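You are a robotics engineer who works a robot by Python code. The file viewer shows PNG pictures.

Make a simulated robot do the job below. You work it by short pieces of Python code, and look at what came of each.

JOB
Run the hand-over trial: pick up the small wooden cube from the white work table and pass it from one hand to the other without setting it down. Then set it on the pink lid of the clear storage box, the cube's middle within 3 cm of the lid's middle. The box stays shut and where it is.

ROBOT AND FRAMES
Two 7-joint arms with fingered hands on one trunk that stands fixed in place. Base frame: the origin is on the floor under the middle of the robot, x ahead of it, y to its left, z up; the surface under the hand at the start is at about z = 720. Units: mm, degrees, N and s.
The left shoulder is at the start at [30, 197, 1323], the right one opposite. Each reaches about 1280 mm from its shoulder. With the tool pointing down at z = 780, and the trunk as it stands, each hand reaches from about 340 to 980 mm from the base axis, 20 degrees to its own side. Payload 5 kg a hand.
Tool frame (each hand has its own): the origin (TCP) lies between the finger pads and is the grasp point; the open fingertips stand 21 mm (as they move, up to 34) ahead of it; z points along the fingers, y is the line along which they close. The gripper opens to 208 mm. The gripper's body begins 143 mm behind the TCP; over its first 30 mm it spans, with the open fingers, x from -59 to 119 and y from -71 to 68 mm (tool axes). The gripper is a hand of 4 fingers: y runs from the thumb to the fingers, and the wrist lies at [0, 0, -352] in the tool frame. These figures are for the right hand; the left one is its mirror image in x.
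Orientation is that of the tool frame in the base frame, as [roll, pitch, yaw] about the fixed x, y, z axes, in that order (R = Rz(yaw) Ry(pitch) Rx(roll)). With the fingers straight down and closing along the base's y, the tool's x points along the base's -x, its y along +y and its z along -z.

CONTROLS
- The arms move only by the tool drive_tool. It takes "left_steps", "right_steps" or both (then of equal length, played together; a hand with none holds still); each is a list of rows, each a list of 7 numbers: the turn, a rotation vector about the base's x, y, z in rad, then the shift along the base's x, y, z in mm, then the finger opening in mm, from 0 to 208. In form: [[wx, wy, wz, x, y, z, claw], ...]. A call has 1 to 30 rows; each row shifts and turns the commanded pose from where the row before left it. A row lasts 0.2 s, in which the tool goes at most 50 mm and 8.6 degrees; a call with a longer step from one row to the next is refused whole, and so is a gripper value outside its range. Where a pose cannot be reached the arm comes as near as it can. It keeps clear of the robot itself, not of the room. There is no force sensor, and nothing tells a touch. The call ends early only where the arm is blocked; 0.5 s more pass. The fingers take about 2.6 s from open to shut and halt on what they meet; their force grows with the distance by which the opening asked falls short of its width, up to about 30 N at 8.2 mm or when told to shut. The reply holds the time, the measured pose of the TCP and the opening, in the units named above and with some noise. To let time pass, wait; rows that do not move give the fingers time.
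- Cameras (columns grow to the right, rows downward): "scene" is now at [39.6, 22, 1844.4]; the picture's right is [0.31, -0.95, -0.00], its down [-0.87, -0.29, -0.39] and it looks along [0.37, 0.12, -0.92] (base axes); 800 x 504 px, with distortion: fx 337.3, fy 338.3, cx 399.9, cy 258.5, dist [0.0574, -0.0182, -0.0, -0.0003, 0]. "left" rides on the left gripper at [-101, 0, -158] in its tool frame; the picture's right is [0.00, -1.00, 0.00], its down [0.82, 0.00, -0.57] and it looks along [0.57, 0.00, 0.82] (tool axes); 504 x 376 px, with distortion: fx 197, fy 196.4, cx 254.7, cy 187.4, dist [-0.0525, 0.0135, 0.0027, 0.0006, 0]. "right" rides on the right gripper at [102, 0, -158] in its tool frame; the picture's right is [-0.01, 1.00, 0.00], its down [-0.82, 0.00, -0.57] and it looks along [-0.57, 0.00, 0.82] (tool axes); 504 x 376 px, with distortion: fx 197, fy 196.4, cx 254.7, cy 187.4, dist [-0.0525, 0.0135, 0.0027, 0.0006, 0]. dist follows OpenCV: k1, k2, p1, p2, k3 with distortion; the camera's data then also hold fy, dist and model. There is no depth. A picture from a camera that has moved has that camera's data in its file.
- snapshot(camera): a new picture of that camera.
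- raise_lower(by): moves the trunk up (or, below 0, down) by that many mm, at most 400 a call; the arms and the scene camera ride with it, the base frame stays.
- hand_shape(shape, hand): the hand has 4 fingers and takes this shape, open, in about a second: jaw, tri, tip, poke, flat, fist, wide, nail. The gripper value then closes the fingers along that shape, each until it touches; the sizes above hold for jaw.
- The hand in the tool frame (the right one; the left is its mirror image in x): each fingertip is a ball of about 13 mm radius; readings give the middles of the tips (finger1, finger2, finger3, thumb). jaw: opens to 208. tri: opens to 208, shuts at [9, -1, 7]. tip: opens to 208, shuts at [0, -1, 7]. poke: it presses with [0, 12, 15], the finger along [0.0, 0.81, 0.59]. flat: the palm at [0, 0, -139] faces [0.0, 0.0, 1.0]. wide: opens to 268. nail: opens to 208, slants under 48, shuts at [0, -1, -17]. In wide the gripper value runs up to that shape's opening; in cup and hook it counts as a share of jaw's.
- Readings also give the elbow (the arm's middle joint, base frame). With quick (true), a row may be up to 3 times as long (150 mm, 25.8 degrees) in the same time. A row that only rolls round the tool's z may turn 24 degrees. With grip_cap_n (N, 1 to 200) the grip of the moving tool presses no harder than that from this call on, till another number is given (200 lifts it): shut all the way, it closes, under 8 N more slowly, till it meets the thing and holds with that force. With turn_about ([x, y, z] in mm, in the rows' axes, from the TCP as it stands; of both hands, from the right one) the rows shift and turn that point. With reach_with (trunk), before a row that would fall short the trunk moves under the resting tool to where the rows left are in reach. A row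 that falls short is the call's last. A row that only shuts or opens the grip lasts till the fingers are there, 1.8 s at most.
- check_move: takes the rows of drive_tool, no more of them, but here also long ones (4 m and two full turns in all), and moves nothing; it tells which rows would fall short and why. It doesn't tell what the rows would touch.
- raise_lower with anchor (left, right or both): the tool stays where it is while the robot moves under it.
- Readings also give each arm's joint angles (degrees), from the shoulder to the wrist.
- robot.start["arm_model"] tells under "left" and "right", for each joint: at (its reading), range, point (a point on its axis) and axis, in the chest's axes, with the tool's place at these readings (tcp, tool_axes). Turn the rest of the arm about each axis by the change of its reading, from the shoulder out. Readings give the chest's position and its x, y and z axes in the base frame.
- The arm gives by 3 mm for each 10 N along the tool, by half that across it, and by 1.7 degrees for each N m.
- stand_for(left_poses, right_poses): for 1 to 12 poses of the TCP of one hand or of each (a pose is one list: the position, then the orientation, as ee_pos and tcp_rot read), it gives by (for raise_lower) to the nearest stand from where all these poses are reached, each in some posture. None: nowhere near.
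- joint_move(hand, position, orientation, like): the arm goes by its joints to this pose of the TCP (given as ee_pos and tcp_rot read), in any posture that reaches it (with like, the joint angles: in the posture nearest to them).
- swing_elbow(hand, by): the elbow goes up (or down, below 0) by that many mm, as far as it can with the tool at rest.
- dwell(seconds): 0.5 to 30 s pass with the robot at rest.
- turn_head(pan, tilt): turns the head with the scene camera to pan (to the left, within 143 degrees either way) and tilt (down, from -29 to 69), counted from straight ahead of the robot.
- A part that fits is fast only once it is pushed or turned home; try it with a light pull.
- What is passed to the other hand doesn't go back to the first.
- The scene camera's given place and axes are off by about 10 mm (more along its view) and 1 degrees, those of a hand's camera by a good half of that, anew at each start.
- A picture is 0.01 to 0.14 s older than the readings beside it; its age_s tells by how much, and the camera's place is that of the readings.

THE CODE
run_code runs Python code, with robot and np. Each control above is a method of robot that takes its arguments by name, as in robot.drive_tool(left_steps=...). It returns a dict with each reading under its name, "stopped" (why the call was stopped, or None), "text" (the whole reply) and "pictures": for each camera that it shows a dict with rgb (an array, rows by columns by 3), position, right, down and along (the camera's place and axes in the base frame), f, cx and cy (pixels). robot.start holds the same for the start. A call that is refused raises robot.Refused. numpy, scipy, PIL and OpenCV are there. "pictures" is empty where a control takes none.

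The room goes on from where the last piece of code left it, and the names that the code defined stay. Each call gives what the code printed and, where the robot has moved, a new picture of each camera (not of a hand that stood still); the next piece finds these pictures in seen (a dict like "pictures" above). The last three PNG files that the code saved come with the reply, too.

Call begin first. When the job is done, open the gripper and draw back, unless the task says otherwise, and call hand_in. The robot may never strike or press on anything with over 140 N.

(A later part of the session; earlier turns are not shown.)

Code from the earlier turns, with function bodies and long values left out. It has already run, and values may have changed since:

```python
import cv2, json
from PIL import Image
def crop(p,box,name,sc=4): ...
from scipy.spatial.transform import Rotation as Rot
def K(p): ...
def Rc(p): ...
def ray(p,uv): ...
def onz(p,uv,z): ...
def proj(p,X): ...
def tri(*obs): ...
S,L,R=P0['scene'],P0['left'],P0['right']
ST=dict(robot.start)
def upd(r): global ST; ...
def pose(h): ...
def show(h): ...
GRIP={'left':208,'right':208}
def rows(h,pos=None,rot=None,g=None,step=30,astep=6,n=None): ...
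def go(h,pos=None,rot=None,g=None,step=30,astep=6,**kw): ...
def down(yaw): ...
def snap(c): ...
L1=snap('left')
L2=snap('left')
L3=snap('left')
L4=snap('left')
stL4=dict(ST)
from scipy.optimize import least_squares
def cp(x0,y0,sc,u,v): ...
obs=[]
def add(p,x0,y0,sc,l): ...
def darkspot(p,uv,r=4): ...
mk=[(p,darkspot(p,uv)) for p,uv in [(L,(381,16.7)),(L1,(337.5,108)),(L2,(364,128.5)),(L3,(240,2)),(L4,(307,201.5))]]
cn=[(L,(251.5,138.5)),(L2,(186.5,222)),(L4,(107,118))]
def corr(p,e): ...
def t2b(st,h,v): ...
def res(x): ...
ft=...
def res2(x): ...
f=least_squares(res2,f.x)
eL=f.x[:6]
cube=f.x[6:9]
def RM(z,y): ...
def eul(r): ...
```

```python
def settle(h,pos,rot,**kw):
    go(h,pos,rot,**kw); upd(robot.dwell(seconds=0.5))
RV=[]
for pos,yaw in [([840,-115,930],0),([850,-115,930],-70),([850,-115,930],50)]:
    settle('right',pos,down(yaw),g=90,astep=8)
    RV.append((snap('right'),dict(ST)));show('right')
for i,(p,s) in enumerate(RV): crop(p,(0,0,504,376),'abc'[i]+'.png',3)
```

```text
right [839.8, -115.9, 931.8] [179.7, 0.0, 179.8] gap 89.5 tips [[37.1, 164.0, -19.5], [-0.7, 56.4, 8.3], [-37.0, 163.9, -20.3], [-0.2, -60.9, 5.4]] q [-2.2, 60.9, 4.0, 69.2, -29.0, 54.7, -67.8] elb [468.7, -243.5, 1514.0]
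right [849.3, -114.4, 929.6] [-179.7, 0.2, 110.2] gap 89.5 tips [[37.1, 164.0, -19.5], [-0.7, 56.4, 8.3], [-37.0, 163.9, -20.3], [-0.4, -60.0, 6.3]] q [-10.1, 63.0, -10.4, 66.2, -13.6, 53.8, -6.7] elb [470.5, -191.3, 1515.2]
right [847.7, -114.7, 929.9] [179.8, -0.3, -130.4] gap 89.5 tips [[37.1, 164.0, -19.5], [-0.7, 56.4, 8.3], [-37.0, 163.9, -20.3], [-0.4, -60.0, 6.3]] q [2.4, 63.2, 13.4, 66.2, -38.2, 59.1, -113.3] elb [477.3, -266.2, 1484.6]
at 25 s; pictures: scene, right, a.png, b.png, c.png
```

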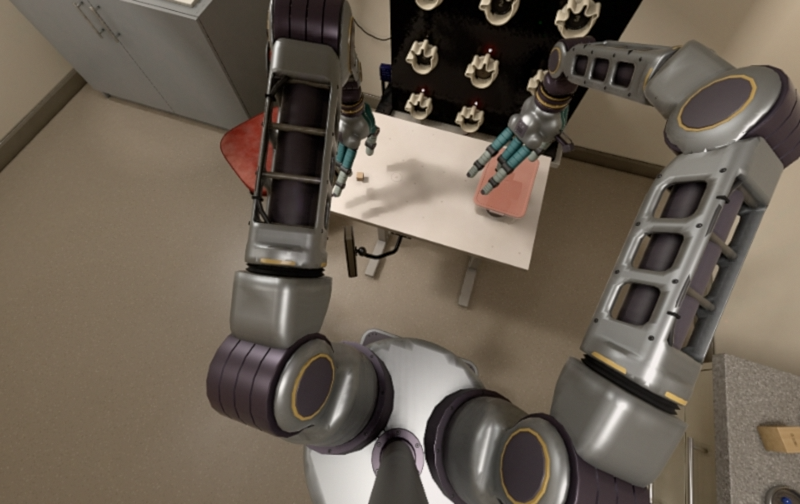

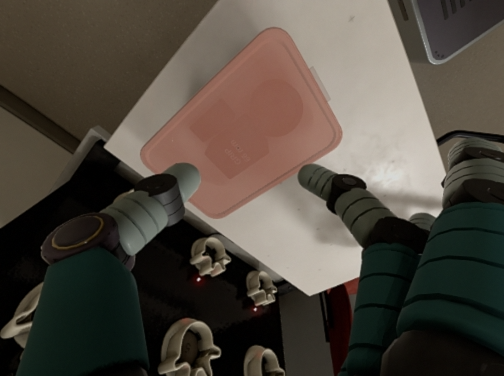

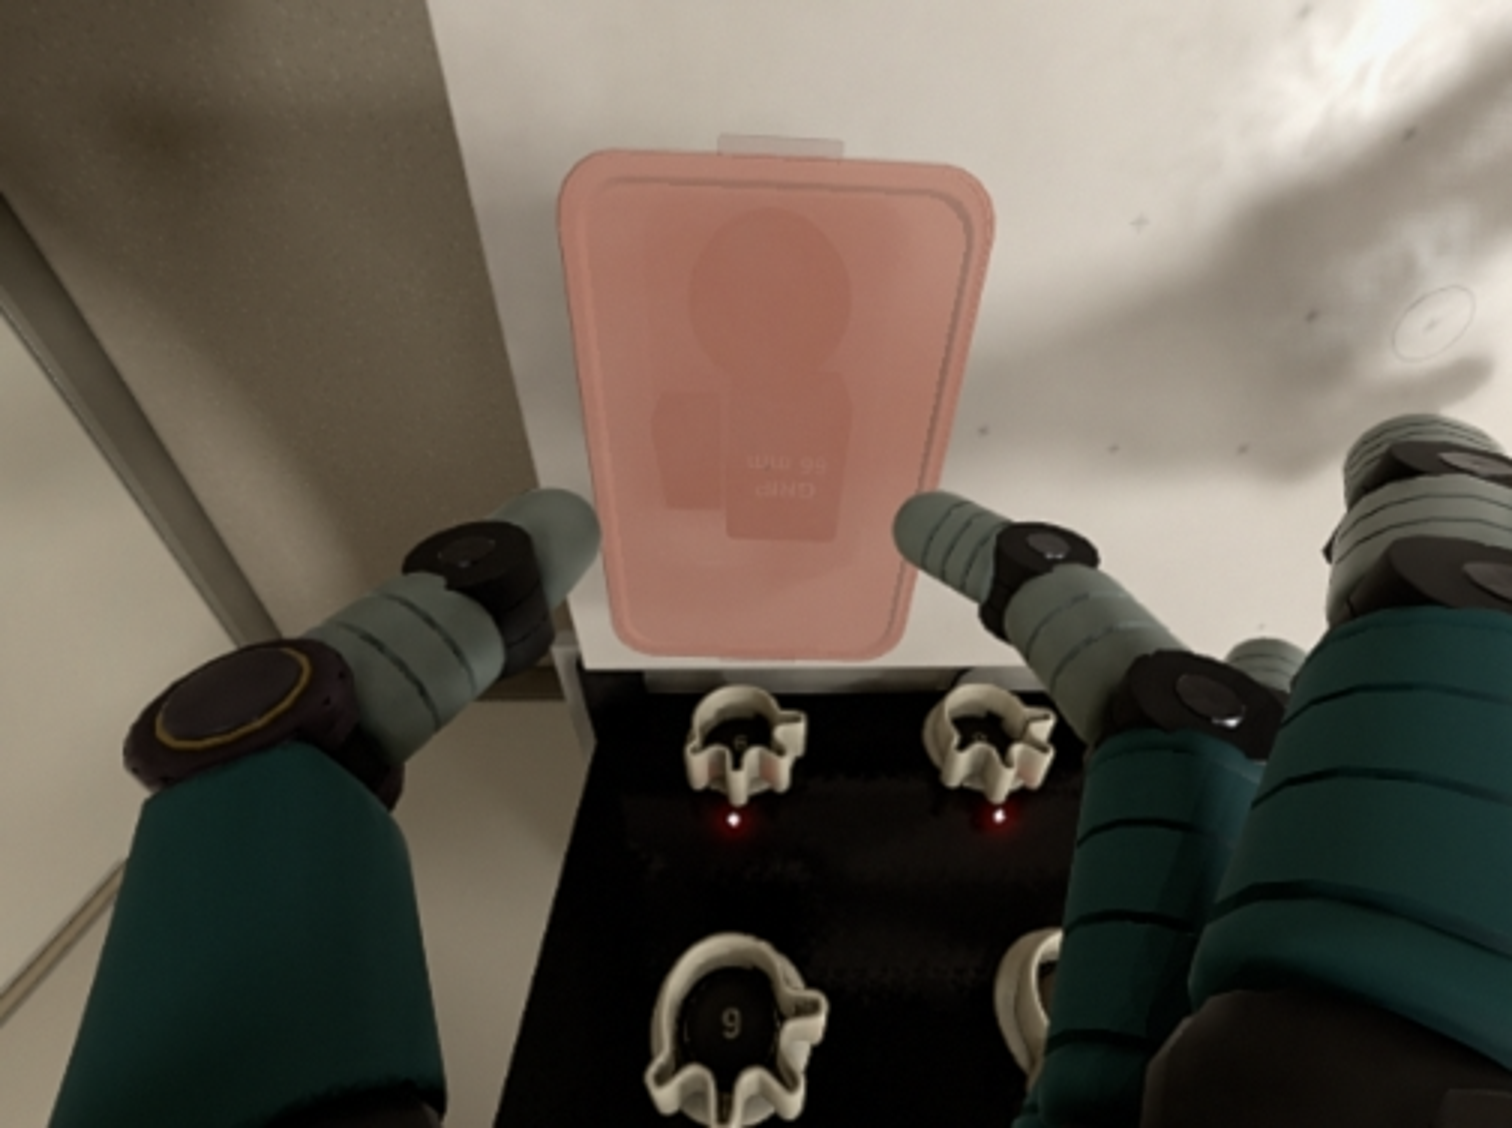

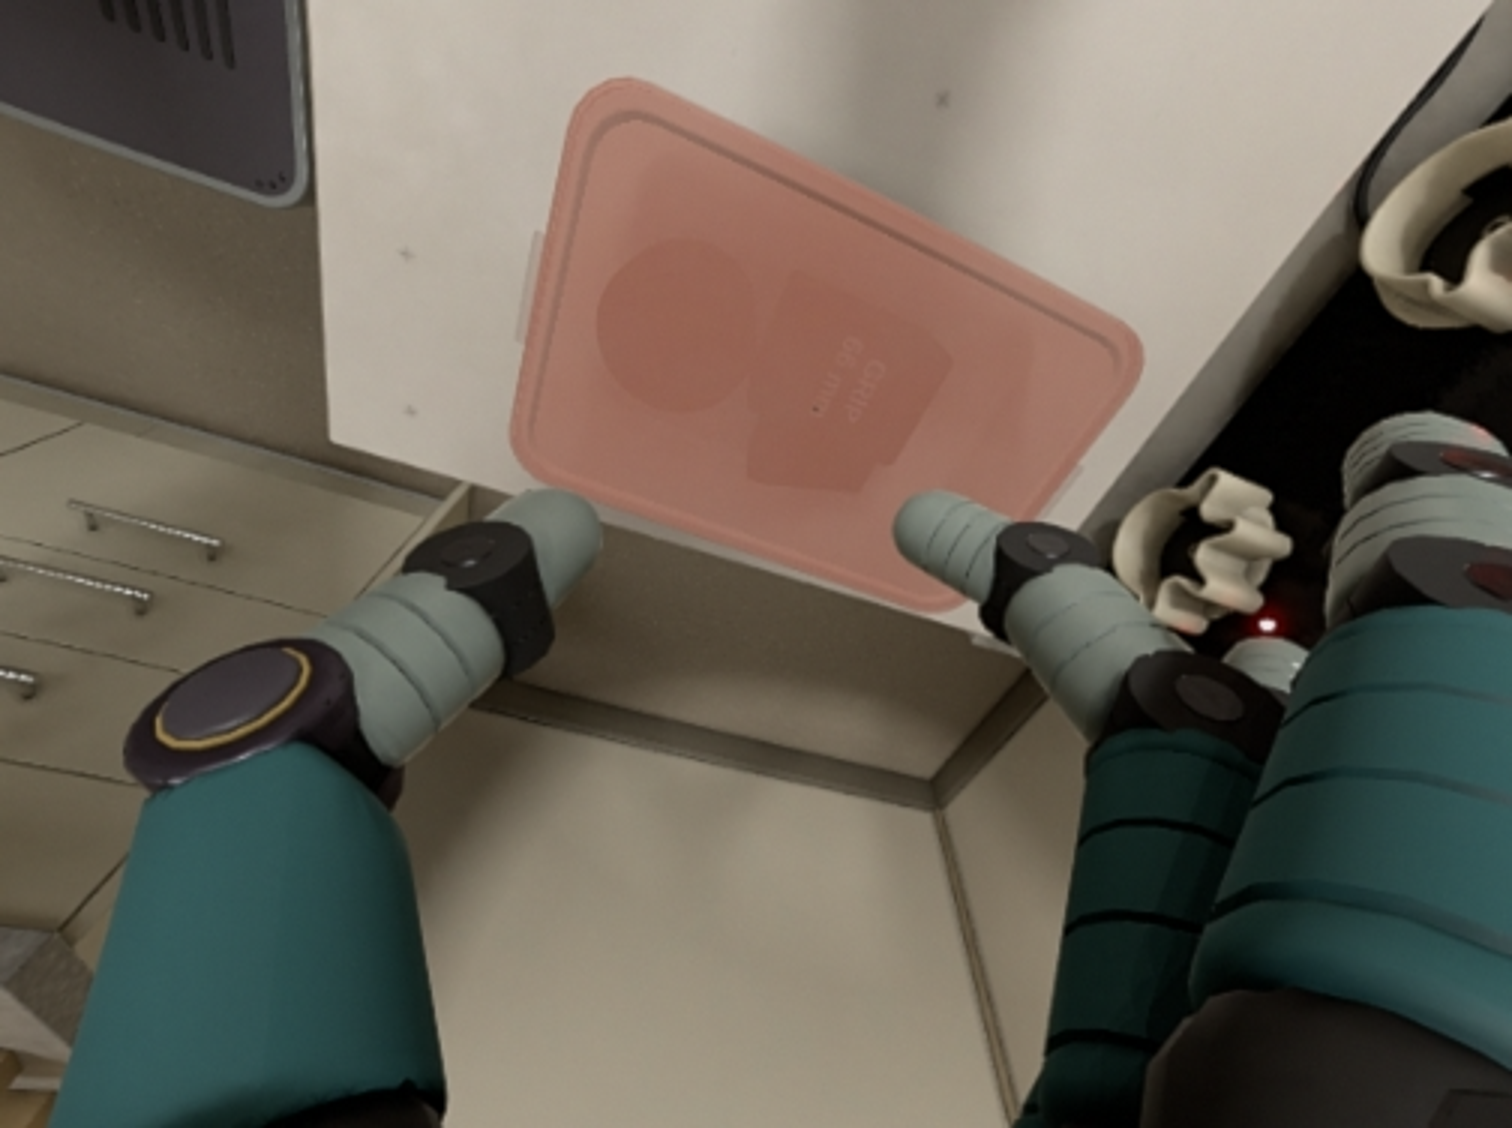

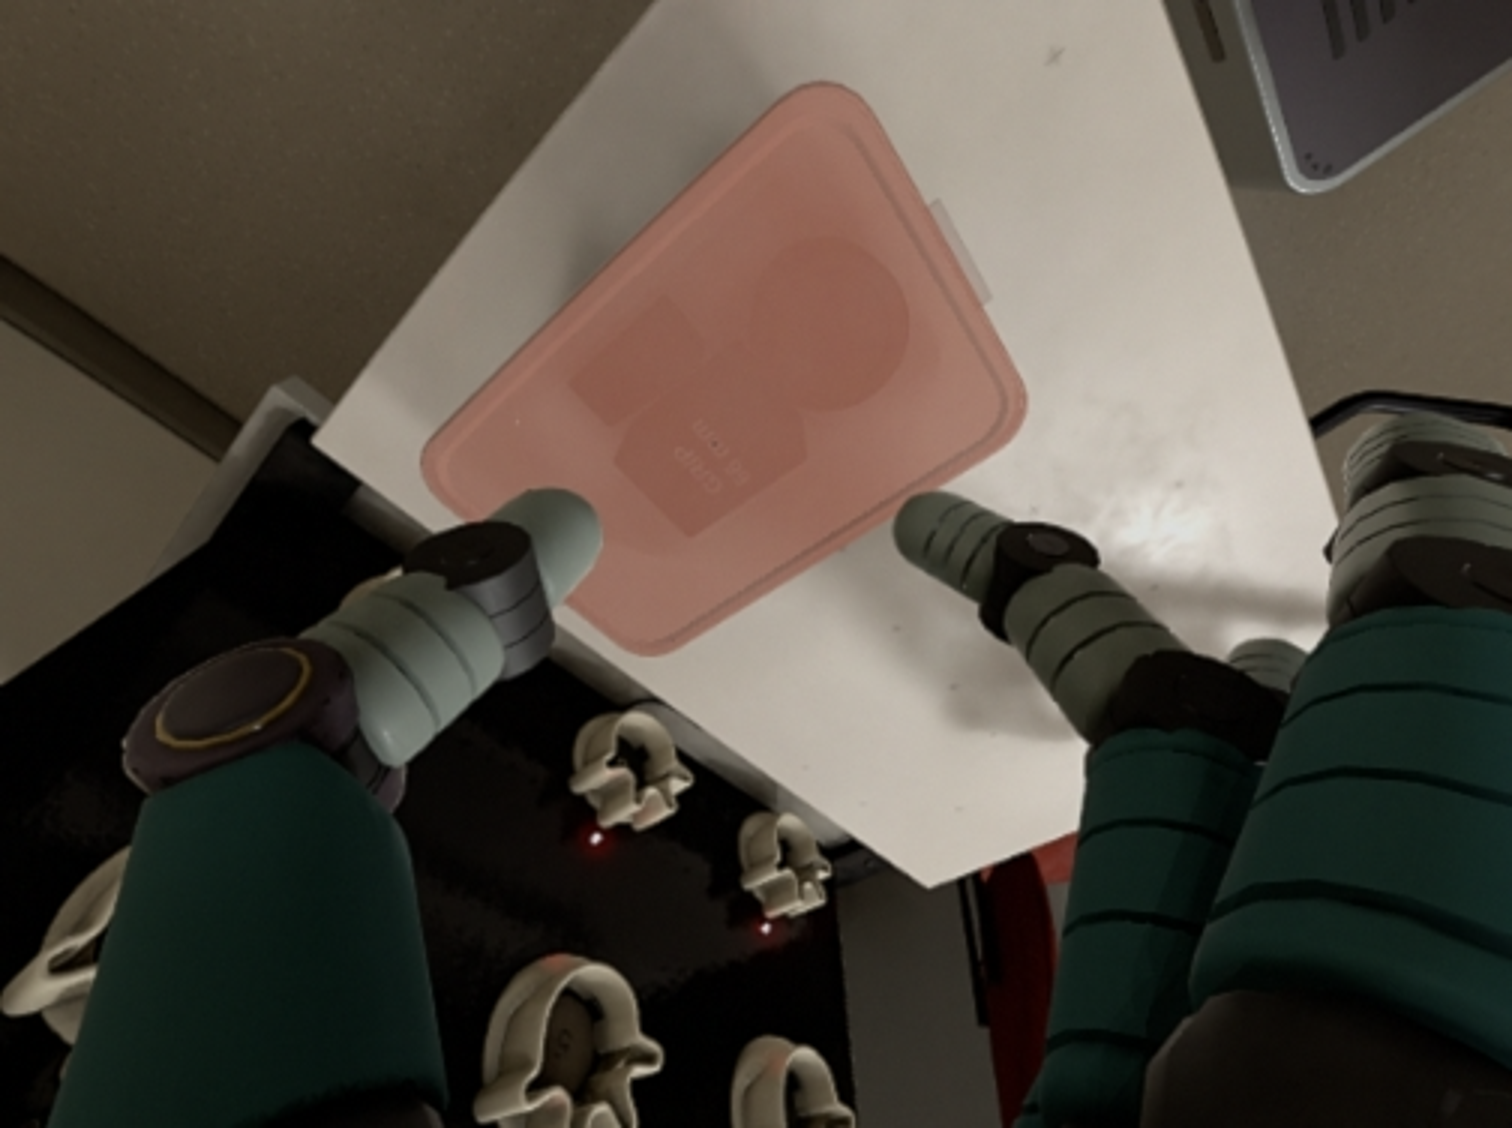

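```python
Ra,Rb,Rcv=[v[0] for v in RV]
c3=lambda u,v:cp(0,0,3,u,v); c0=lambda u,v:cp(200,20,4,u,v)
marks=[[(Ra,darkspot(Ra,c3(983,430),3)),(Rb,darkspot(Rb,c3(942,99)))],
[(Rb,darkspot(Rb,c3(406,254))),(Rcv,darkspot(Rcv,c3(1055,55))),(R,darkspot(R,c0(345,177),3))],
[(Rb,darkspot(Rb,c3(410,411))),(R,darkspot(R,c0(152,190),3))],
[(Ra,darkspot(Ra,c3(1113,448),3)),(Rcv,darkspot(Rcv,c3(897,628),3))],
[(Ra,darkspot(Ra,c3(1243,448),3)),(Rcv,darkspot(Rcv,c3(953,687),3))],
[(Rb,c3(330,440)),(R,c0(59,65))],[(Ra,c3(586,668)),(Rcv,c3(312,441)),(R,c0(130,831))]]
dot=[(Rb,c3(816,408)),(Rcv,c3(715,443))]
def lidpts(p):
    im=cv2.GaussianBlur(p['rgb'].astype(np.float32),(0,0),0.7);m=((im[...,0]-im[...,1])/(im[...,0]+10)>0.19)&(im[...,0]>90)
    n,lab,st,_=cv2.connectedComponentsWithStats(m.astype(np.uint8));k=1+np.argmax(st[1:,4])
    c=max(cv2.findContours((lab==k).astype(np.uint8),cv2.RETR_EXTERNAL,cv2.CHAIN_APPROX_NONE)[0],key=len)[:,0].astype(float)
    return c[::4]
LP=[(p,lidpts(p)) for p in (R,Ra,Rb,Rcv)]
def onzs(p,uvs,z):
    n=cv2.undistortPoints(np.array(uvs,float)[:,None],K(p),np.array(p['dist'],float))[:,0]
    d=np.c_[n,np.ones(len(n))]@Rc(p).T;o=np.array(p['position']);return o+d*((z-o[2])/d[:,2])[:,None]
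sa=RV[0][1]
ftR=[(t2b(sa,'right',[-0.4,56.6,8.2]),c3(932,530)),(t2b(sa,'right',[-0.2,-60.4,5.9]),c3(553,535))]
def resR(x):
    e=x[:6];cx,cy,z,yaw,a,b,rr=x[6:13];zt=x[13];o=[e[:3]/4,e[3:]/0.6,[(zt-722.5)/1.5]]
    for p,pts in LP:
        X=Rot.from_euler('z',-yaw,degrees=True).apply(onzs(corr(p,e),pts,z)-[cx,cy,z])[:,:2]
        q=np.abs(X)-[a-rr,b-rr];sd=np.linalg.norm(np.maximum(q,0),axis=1)+np.minimum(q.max(1),0)-rr
        o.append(np.tanh(sd/4)*4/4)
    for i,m in enumerate(marks):
        for p,uv in m:o.append((proj(corr(p,e),[x[17+2*i],x[18+2*i],zt])[0]-uv)/0.8)
    for p,uv in dot:o.append((proj(corr(p,e),x[14:17])[0]-uv)/0.7)
    for X,uv in ftR:o.append((proj(corr(Ra,e),X)[0]-uv)/0.9)
    return np.concatenate(o)
x0=[0]*6+[870,-115,817,0,138,92,20,722.5,870,-115,815]+[v for m in marks for v in onz(m[0][0],m[0][1],722)[:2]]
g=least_squares(resR,x0)
print(g.x[:17],np.sqrt(np.mean(g.fun**2)));print(np.sqrt(np.diag(np.linalg.inv(g.jac.T@g.jac)))[:17]);print(g.fun[-40:])
eR=g.x[:6]
print(onz(corr(Ra,eR),c3(1431,324),722.5))
for p,uv in [((Ra),c3(734,820)),(Rcv,c3(596,838))]:pass
print('LED',tri((corr(Ra,eR),c3(734,820)),(corr(Rcv,eR),c3(596,838))))
print(proj(corr(Ra,eR),g.x[14:17])*3)
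```

```text
[   5.6   -0.9    9.9   -0.3    0.2   -0.4  878.3 -110.6  800.4   -2.2
  135.7   90.4   26.1  722.7  877.7 -110.3  800.3] 0.3782313400053779
[0.9 0.8 1.2 0.2 0.2 0.2 0.5 0.4 1.5 0.3 0.8 0.6 1.7 1.3 1.  0.8 2.8]
[ 0.2 -0.3  0.2  0.2  0.   0.1  0.1  0.1 -0.1 -0.   0.3  0.2  0.2 -0.3
 -0.1 -0.7 -0.5  0.7  0.  -0.9 -0.8  0.8  0.2  0.5  0.4 -0.3 -0.4 -0.2
  0.   0.4  0.1 -0.1 -0.3 -0.2 -0.3  0.2  0.1  0.3  0.5 -0.8]
[818.6 287.6 722.5]
LED (array([ 881.5, -118.7, 1003.5]), [6.7366783953413565, 6.736678395340946])
[[764.5 463.4]]
at 25 s; pictures: none, as the robot has not moved
```

```python
LID=g.x[6:9].copy()
go('right',[740,-220,1030],down(0),astep=8)
settle('left',[767.7,421.8,800],down(13.5),g=60,astep=8);show('left')
def avgpose(h,n=3):
    ps=[];rs=[]
    for i in range(n):
        upd(robot.dwell(seconds=0.5));p,r=pose(h);ps.append(p);rs.append(r.as_quat())
    p=np.mean(ps,0);r=Rot.from_quat(rs).mean();ST[h+'_ee_pos']=list(p);ST[h+'_tcp_rot']=eul(r);print(np.array(ps),np.array(eul(r)))
avgpose('left')
settle('left',[767.5,422,768],down(13.5),step=10);show('left')
def cubeov(p,c,Rq,s=24.8,name='a.png',half=50,sc=10,pts=()):
    u=proj(p,c)[0];x0,y0=int(u[0]-half),int(u[1]-half)
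    im=np.array(Image.fromarray(p['rgb']).crop((x0,y0,x0+2*half,y0+2*half)).resize((2*half*sc,)*2,Image.BICUBIC))
    ks=np.array([[i,j,k] for i in(-1,1) for j in(-1,1) for k in(-1,1)])
    U=(proj(p,np.array(c)+Rq.apply(ks*s/2))-[x0,y0]+0.5)*sc
    for i in range(8):
        for j in range(i):
            if np.abs(ks[i]-ks[j]).sum()==2: cv2.line(im,tuple(int(a) for a in U[i]),tuple(int(a) for a in U[j]),(0,255,0),1)
    for X in pts:
        v=(proj(p,X)[0]-[x0,y0]+0.5)*sc;rad=13*p['f']/((np.array(X)-p['position'])@p['along'])*sc
        cv2.circle(im,(int(v[0]),int(v[1])),int(rad),(255,0,0),1)
    Image.fromarray(im).save(name);print(name,'origin',x0,y0,'sc',sc)
def tips(h): return [t2b(ST,h,ST[h+'_fingertips'][i]) for i in (1,3)]
p=snap('left');cubeov(corr(p,eL),cube,Rot.from_euler('z',13.5,degrees=True),pts=tips('left'),half=60,sc=8);print(np.array(tips('left')))
```

```text
left [766.0, 422.1, 798.3] [-179.6, 0.0, -166.2] gap 60.7 tips [[-37.8, 164.0, -18.9], [-0.1, 43.2, 8.0], [36.8, 163.9, -18.7], [-0.3, -45.2, 5.2]] q [10.7, 61.2, -16.5, 74.9, -6.8, 38.5, 90.9] elb [458.8, 353.0, 1474.0]
[[766.  422.  798.3]
 [766.  422.  798.3]
 [766.  422.  798.3]] [-179.6    0.  -166.2]
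left [767.8, 423.3, 767.9] [179.9, 0.0, -166.7] gap 60.7 tips [[-37.8, 164.0, -18.9], [-0.1, 43.2, 8.0], [36.8, 163.9, -18.7], [-0.3, -45.2, 5.2]] q [12.0, 64.1, -15.4, 72.9, -8.6, 37.6, 91.8] elb [466.6, 356.3, 1449.2]
a.png origin 196 99 sc 8
[[758.  465.4 760. ]
 [778.5 379.4 762.6]]
at 32 s; pictures: scene, right, left, a.png
```

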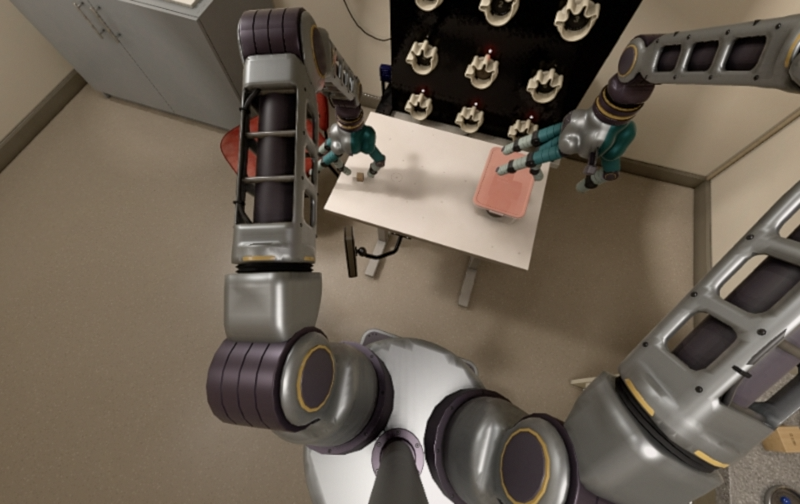

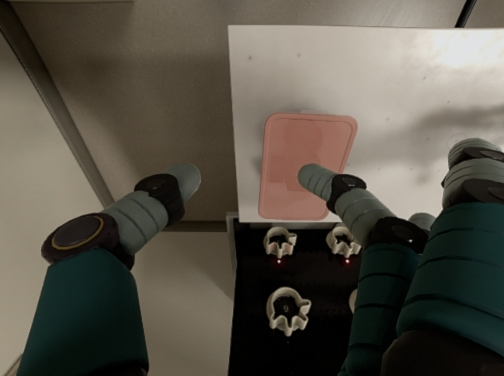

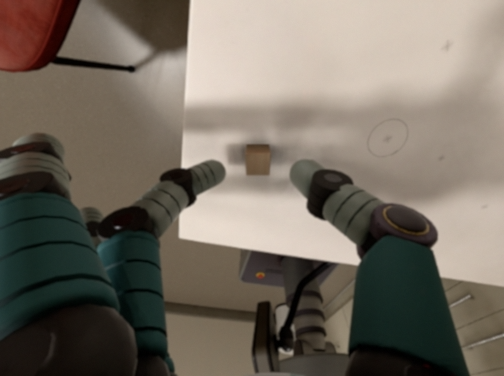

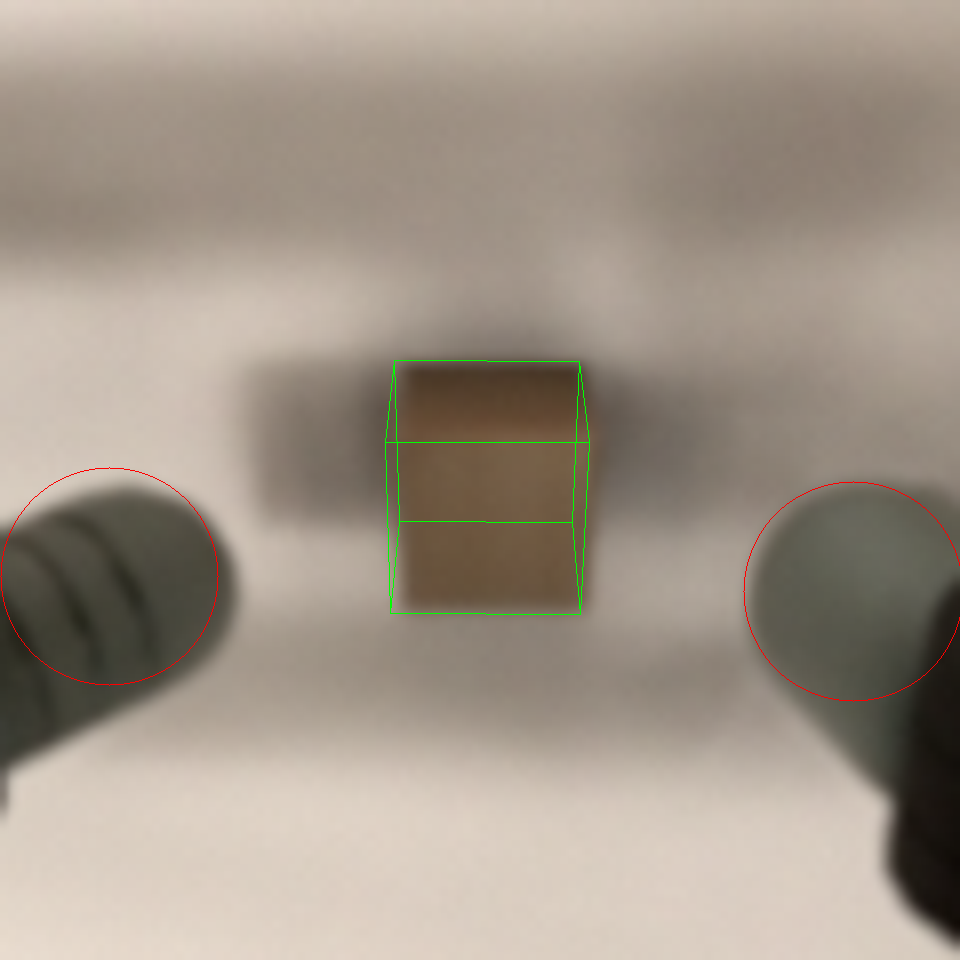

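```python
settle('left',[767.3,421.8,746],down(13.5),step=6);show('left')
p=snap('left');cubeov(corr(p,eL),cube,Rot.from_euler('z',13.5,degrees=True),pts=tips('left'),half=60,sc=8);print(np.array(tips('left')))
```

```text
left [767.7, 419.5, 746.4] [179.9, -0.1, -166.7] gap 60.7 tips [[-37.8, 164.0, -18.9], [-0.1, 43.2, 8.0], [36.8, 163.9, -18.7], [-0.3, -45.2, 5.2]] q [12.4, 66.2, -15.5, 71.7, -8.4, 36.7, 91.8] elb [470.3, 353.4, 1432.3]
a.png origin 194 109 sc 8
[[757.8 461.6 738.5]
 [778.4 375.6 741.1]]
at 34 s; pictures: scene, left, a.png
```

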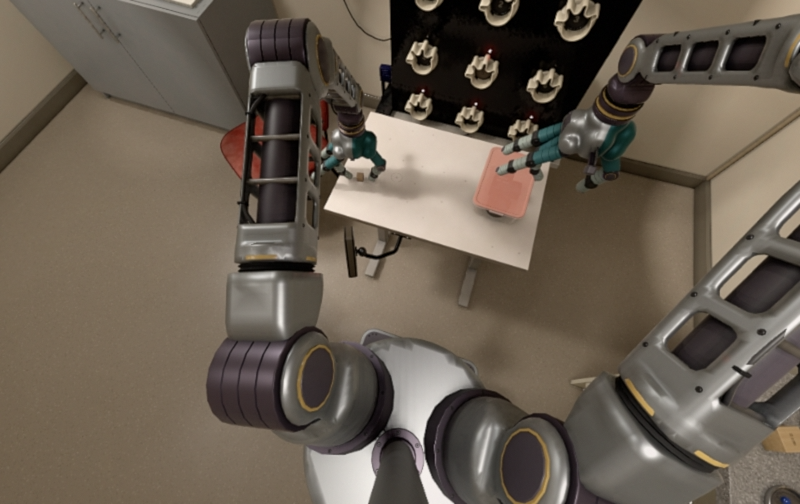

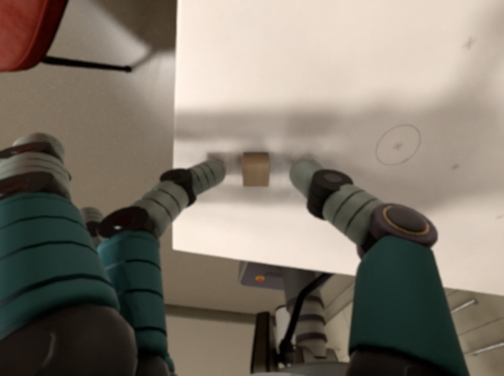

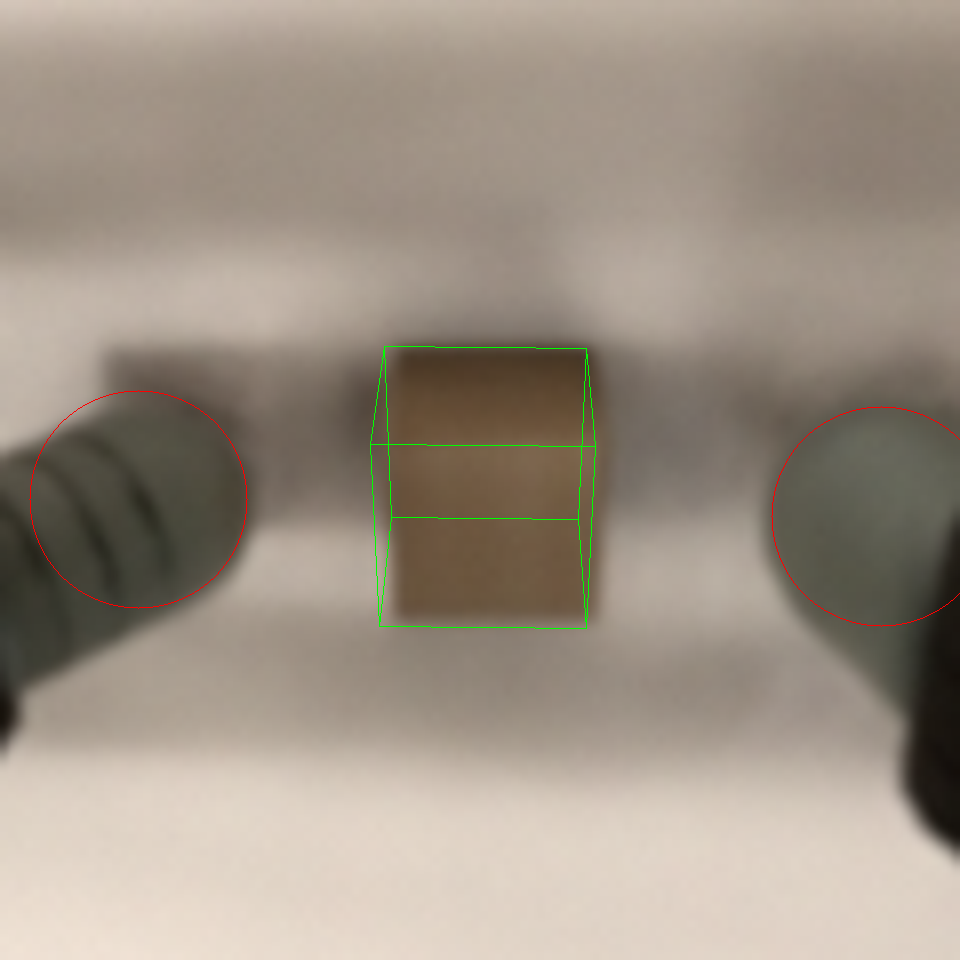

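```python
def rel(h,d=(0,0,0),w=(0,0,0),n=1,g=None,**kw):
    if g is not None: GRIP[h]=g
    row=[*[float(a)/n for a in w],*[float(a)/n for a in d],float(GRIP[h])]
    return upd(robot.drive_tool(**{h+'_steps':[row]*n},**kw))
rel('left',(-0.4,1.4,-1.5));show('left')
rel('left',g=36);show('left')
rel('left',g=0,n=3,grip_cap_n=7);upd(robot.dwell(seconds=1));show('left')
p=snap('left');cubeov(corr(p,eL),cube,Rot.from_euler('z',13.5,degrees=True),pts=tips('left'),half=60,sc=8);print(np.array(tips('left')))
```

```text
left [766.0, 420.2, 744.6] [179.9, -0.1, -166.7] gap 60.7 tips [[-37.8, 164.0, -18.9], [-0.1, 43.2, 8.0], [36.8, 163.9, -18.7], [-0.3, -45.2, 5.2]] q [12.6, 66.3, -15.4, 71.6, -8.4, 36.7, 91.6] elb [471.3, 353.6, 1432.0]
left [766.1, 420.2, 745.0] [179.9, -0.1, -166.7] gap 36.1 tips [[-37.9, 164.7, -20.3], [0.5, 30.8, 8.0], [36.9, 163.2, -18.6], [0.5, -33.1, 5.7]] q [12.5, 66.3, -15.5, 71.6, -8.4, 36.7, 91.7] elb [472.5, 352.2, 1433.7]
left [766.2, 420.1, 744.9] [179.9, -0.1, -166.7] gap 22.1 tips [[-36.8, 124.8, 5.2], [-0.2, 23.2, 7.7], [37.3, 124.7, 6.1], [-0.1, -26.2, 5.8]] q [12.5, 66.3, -15.4, 71.6, -8.4, 36.7, 91.7] elb [472.5, 352.2, 1433.7]
a.png origin 193 108 sc 8
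[[761.  442.7 737.2]
 [772.3 394.6 739.1]]
at 38 s; pictures: scene, left, a.png
```

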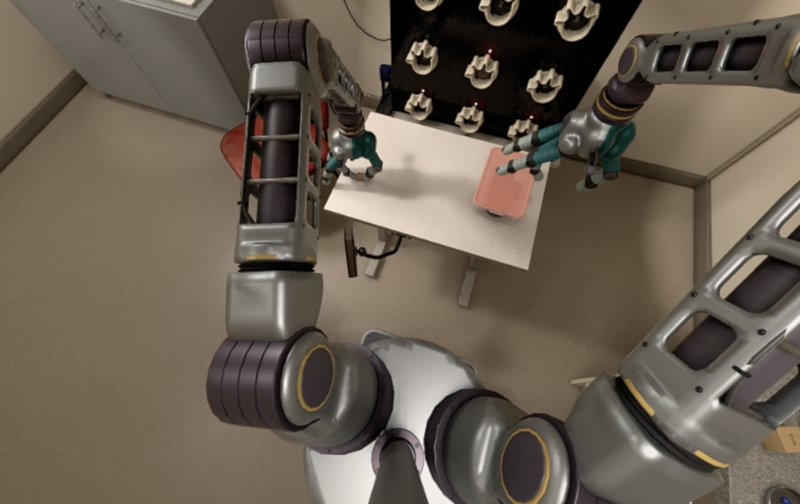

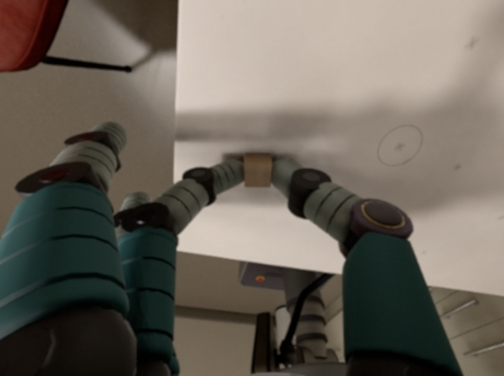

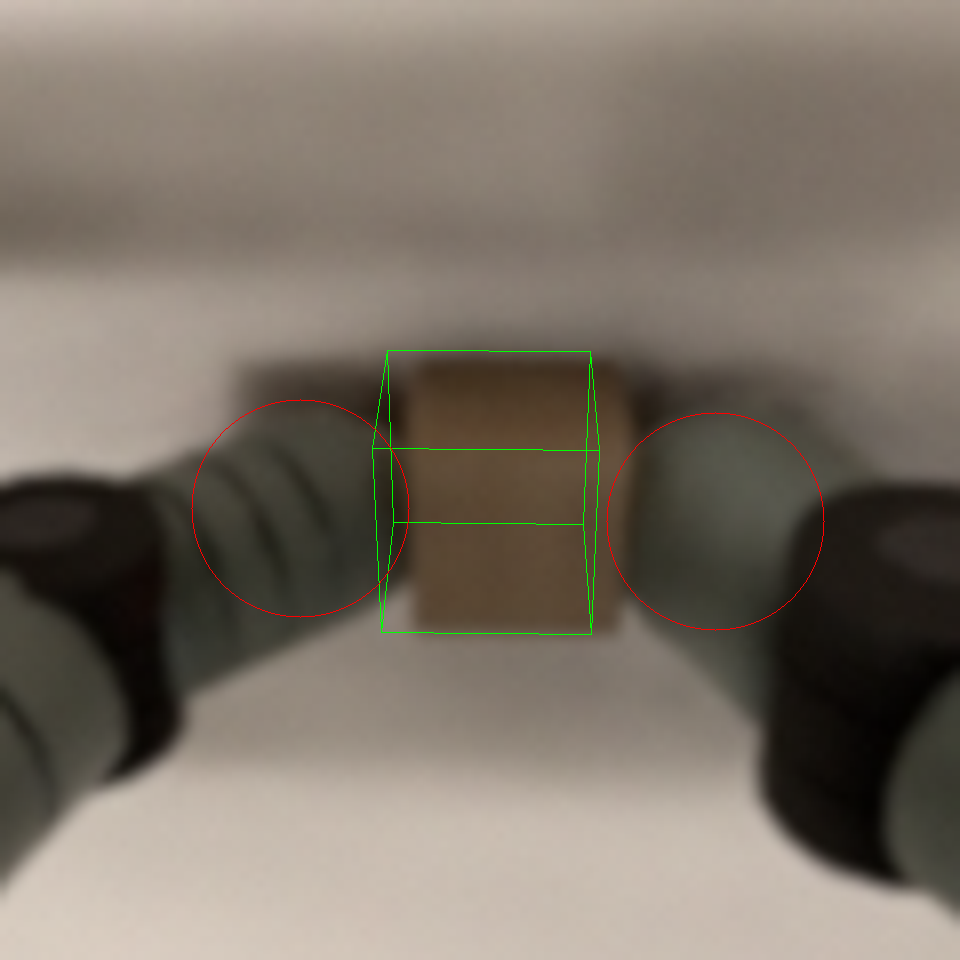

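```python
stG=dict(ST)
pG,rG=pose('left');print('cube in tool',rG.inv().apply(cube-pG))
rel('left',(0,0,24),n=4,grip_cap_n=10);rel('left',(0,0,60),n=4);show('left')
cL=np.array([-1.0,-1.3,10.0])
p=snap('left');cubeov(corr(p,eL),t2b(ST,'left',cL),pose('left')[1],pts=tips('left'),half=60,sc=8)
```

```text
cube in tool [-1.6  0.9 10.1]
left [767.1, 422.0, 828.3] [179.9, 0.0, -166.7] gap 22.0 tips [[-36.8, 124.8, 5.2], [-0.2, 23.2, 7.7], [37.3, 124.7, 6.1], [0.2, -25.1, 5.7]] q [9.6, 58.6, -16.5, 76.2, -8.0, 40.2, 91.5] elb [452.2, 348.3, 1494.8]
a.png origin 196 109 sc 8
at 41 s; pictures: scene, left, a.png
```

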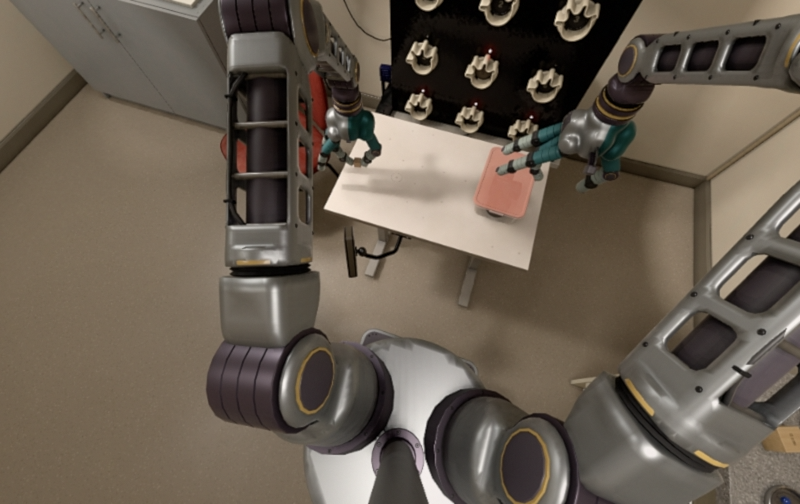

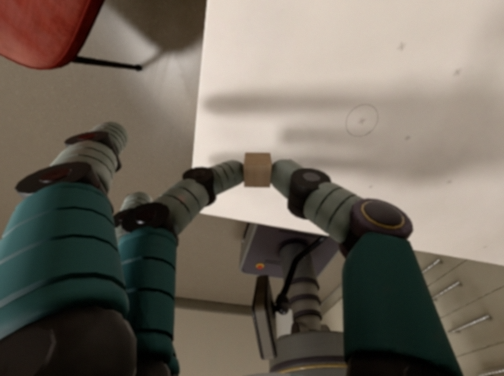

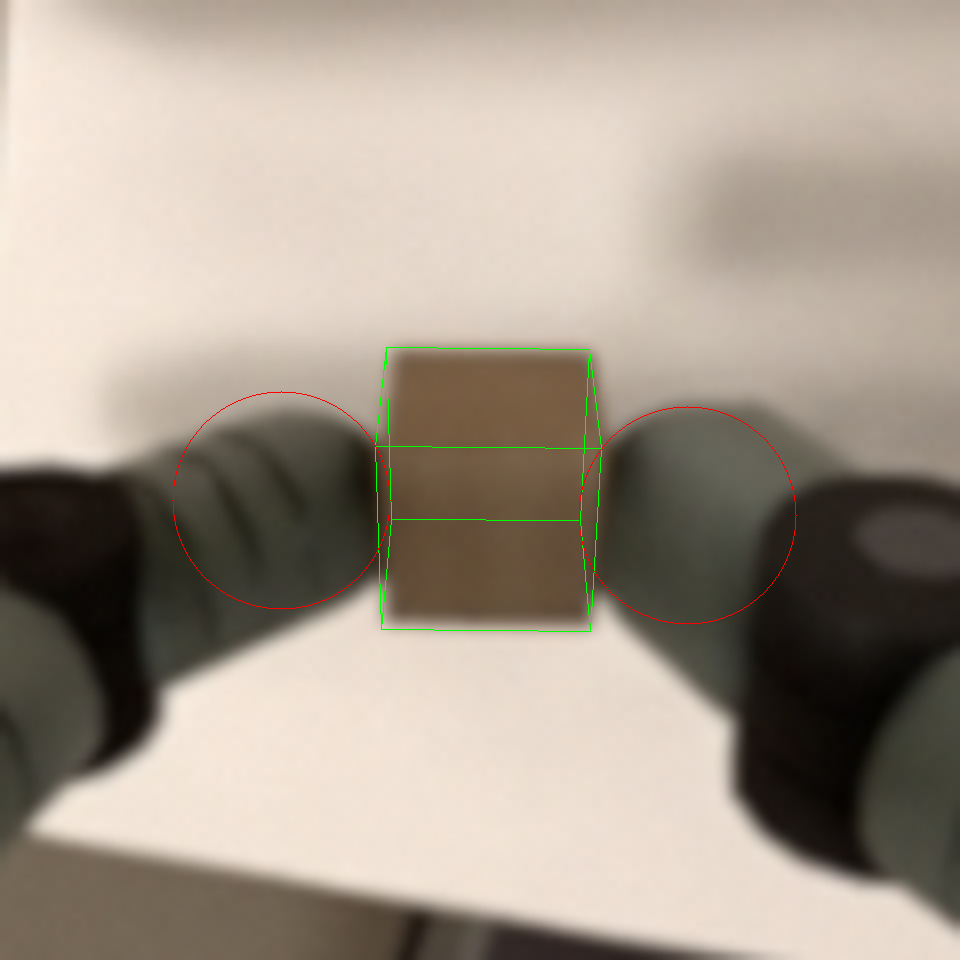

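```python
RL=RM([0,-1,0],[1,0,0]);RR=RM([0,1,0],[0,0,1])
H=np.array([730,130,1000.])
print(robot.check_move(left_steps=rows('left',[760,330,950],down(-40),n=8))['text'])
print(robot.check_move(left_steps=rows('left',H+[0,10,0],RL,n=20))['text'])
print(robot.check_move(right_steps=rows('right',H+[0,-130,0],RR,n=15)+[[0,0,0,0,30,0,90]]*4)['text'])
print(robot.stand_for(left_poses=[[*map(float,H+[0,d,0]),*eul(RL)] for d in (10,120)],right_poses=[[*map(float,H+[0,-d,0]),*eul(RR)] for d in (10,130)])['text'])
```

```text
every row is in reach
left fingertips at the last pose, as now bent (base frame): [[868.0, 402.0, 945.0], [775.0, 347.0, 942.0], [811.0, 449.0, 945.0], [744.0, 310.0, 945.0]]
every row is in reach
left fingertips at the last pose, as now bent (base frame): [[854.0, 134.0, 1037.0], [752.0, 131.0, 1001.0], [854.0, 133.0, 963.0], [704.0, 134.0, 1001.0]]
every row is in reach
right fingertips at the last pose, as now bent (base frame): [[691.0, 100.0, 1163.0], [728.0, 128.0, 1057.0], [765.0, 100.0, 1164.0], [728.0, 126.0, 940.0]]
solution.py:74: UserWarning: Gimbal lock detected. Setting third angle to zero since it is not possible to uniquely determine all angles.
by: -100.0
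at 41 s; pictures: scene
```

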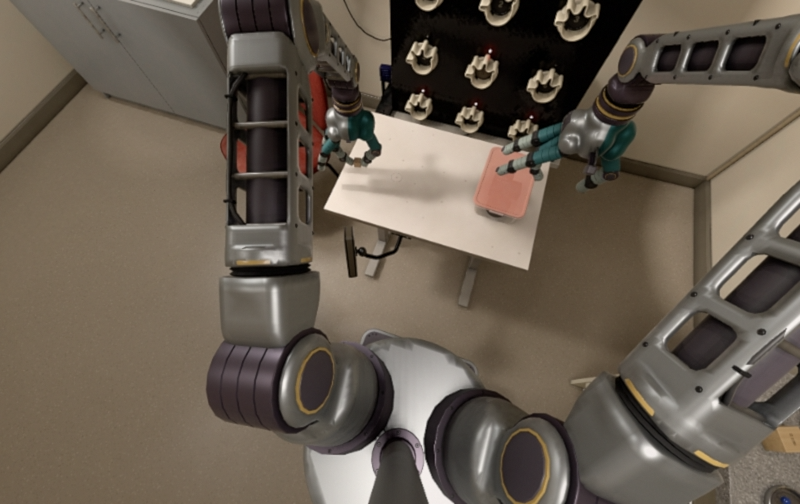

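```python
import warnings;warnings.filterwarnings('ignore')
H=np.array([720,110,1040.])
go('left',[760,380,960],down(-30),step=25,astep=6)
print(robot.check_move(left_steps=rows('left',H+[0,10,0],RL,n=20)+[[0,0,0,0,20,0,0]]*5)['text'])
settle('left',H+[0,10,0],RL,step=20,astep=5);show('left')
print(robot.check_move(right_steps=rows('right',H+[0,-130,0],RR,n=15)+[[0,0,0,0,30,0,90]]*4)['text'])
```

```text
every row is in reach
left fingertips at the last pose, as now bent (base frame): [[843.0, 214.0, 1079.0], [741.0, 212.0, 1043.0], [843.0, 214.0, 1005.0], [693.0, 215.0, 1043.0]]
left [717.5, 119.8, 1042.7] [-45.1, 89.7, -135.0] gap 22.0 tips [[-36.8, 124.8, 5.2], [-0.2, 23.2, 7.7], [37.3, 124.7, 6.1], [0.2, -25.1, 5.7]] q [55.5, 80.0, 52.3, 74.5, 10.1, 72.1, -28.8] elb [326.8, 563.9, 1249.3]
every row is in reach
right fingertips at the last pose, as now bent (base frame): [[682.0, 79.0, 1204.0], [719.0, 107.0, 1097.0], [756.0, 79.0, 1204.0], [719.0, 105.0, 980.0]]
at 49 s; pictures: scene, left
```

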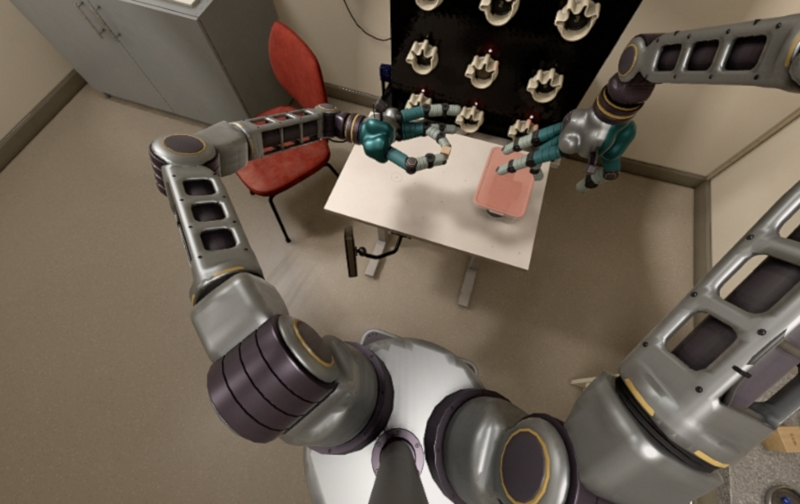

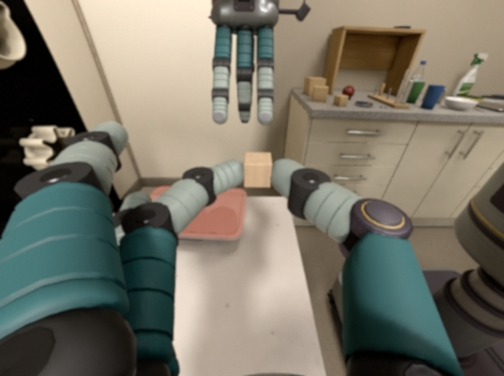

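```python
settle('right',H+[0,-130,0],RR,g=70,step=25,astep=6);show('right');show('left')
cW=t2b(ST,'left',cL);print(cW)
pr=snap('right');pl=snap('left')
cubeov(corr(pr,eR),cW,pose('left')[1],pts=tips('left')+tips('right'),half=70,sc=7)
cubeov(corr(pl,eL),cW,pose('left')[1],pts=tips('left')+tips('right'),half=70,sc=7,name='b.png')
```

```text
right [720.6, -22.1, 1041.7] [89.9, 0.1, 179.7] gap 69.7 tips [[37.1, 164.0, -19.5], [-0.3, 46.7, 8.8], [-37.0, 163.9, -20.3], [-0.2, -50.2, 6.4]] q [49.1, 78.8, 47.2, 80.6, 18.1, 62.9, -124.6] elb [366.8, -536.5, 1263.9]
left [717.7, 120.0, 1043.2] [-51.8, 89.8, -141.7] gap 22.0 tips [[-36.8, 124.8, 5.2], [-0.2, 23.2, 7.7], [37.3, 124.7, 6.1], [0.2, -25.1, 5.7]] q [55.4, 80.0, 52.3, 74.5, 10.2, 72.1, -28.8] elb [326.8, 563.9, 1249.3]
[ 716.4  110.  1044.2]
a.png origin 182 58 sc 7
b.png origin 186 98 sc 7
at 53 s; pictures: scene, right, left, a.png, b.png
```

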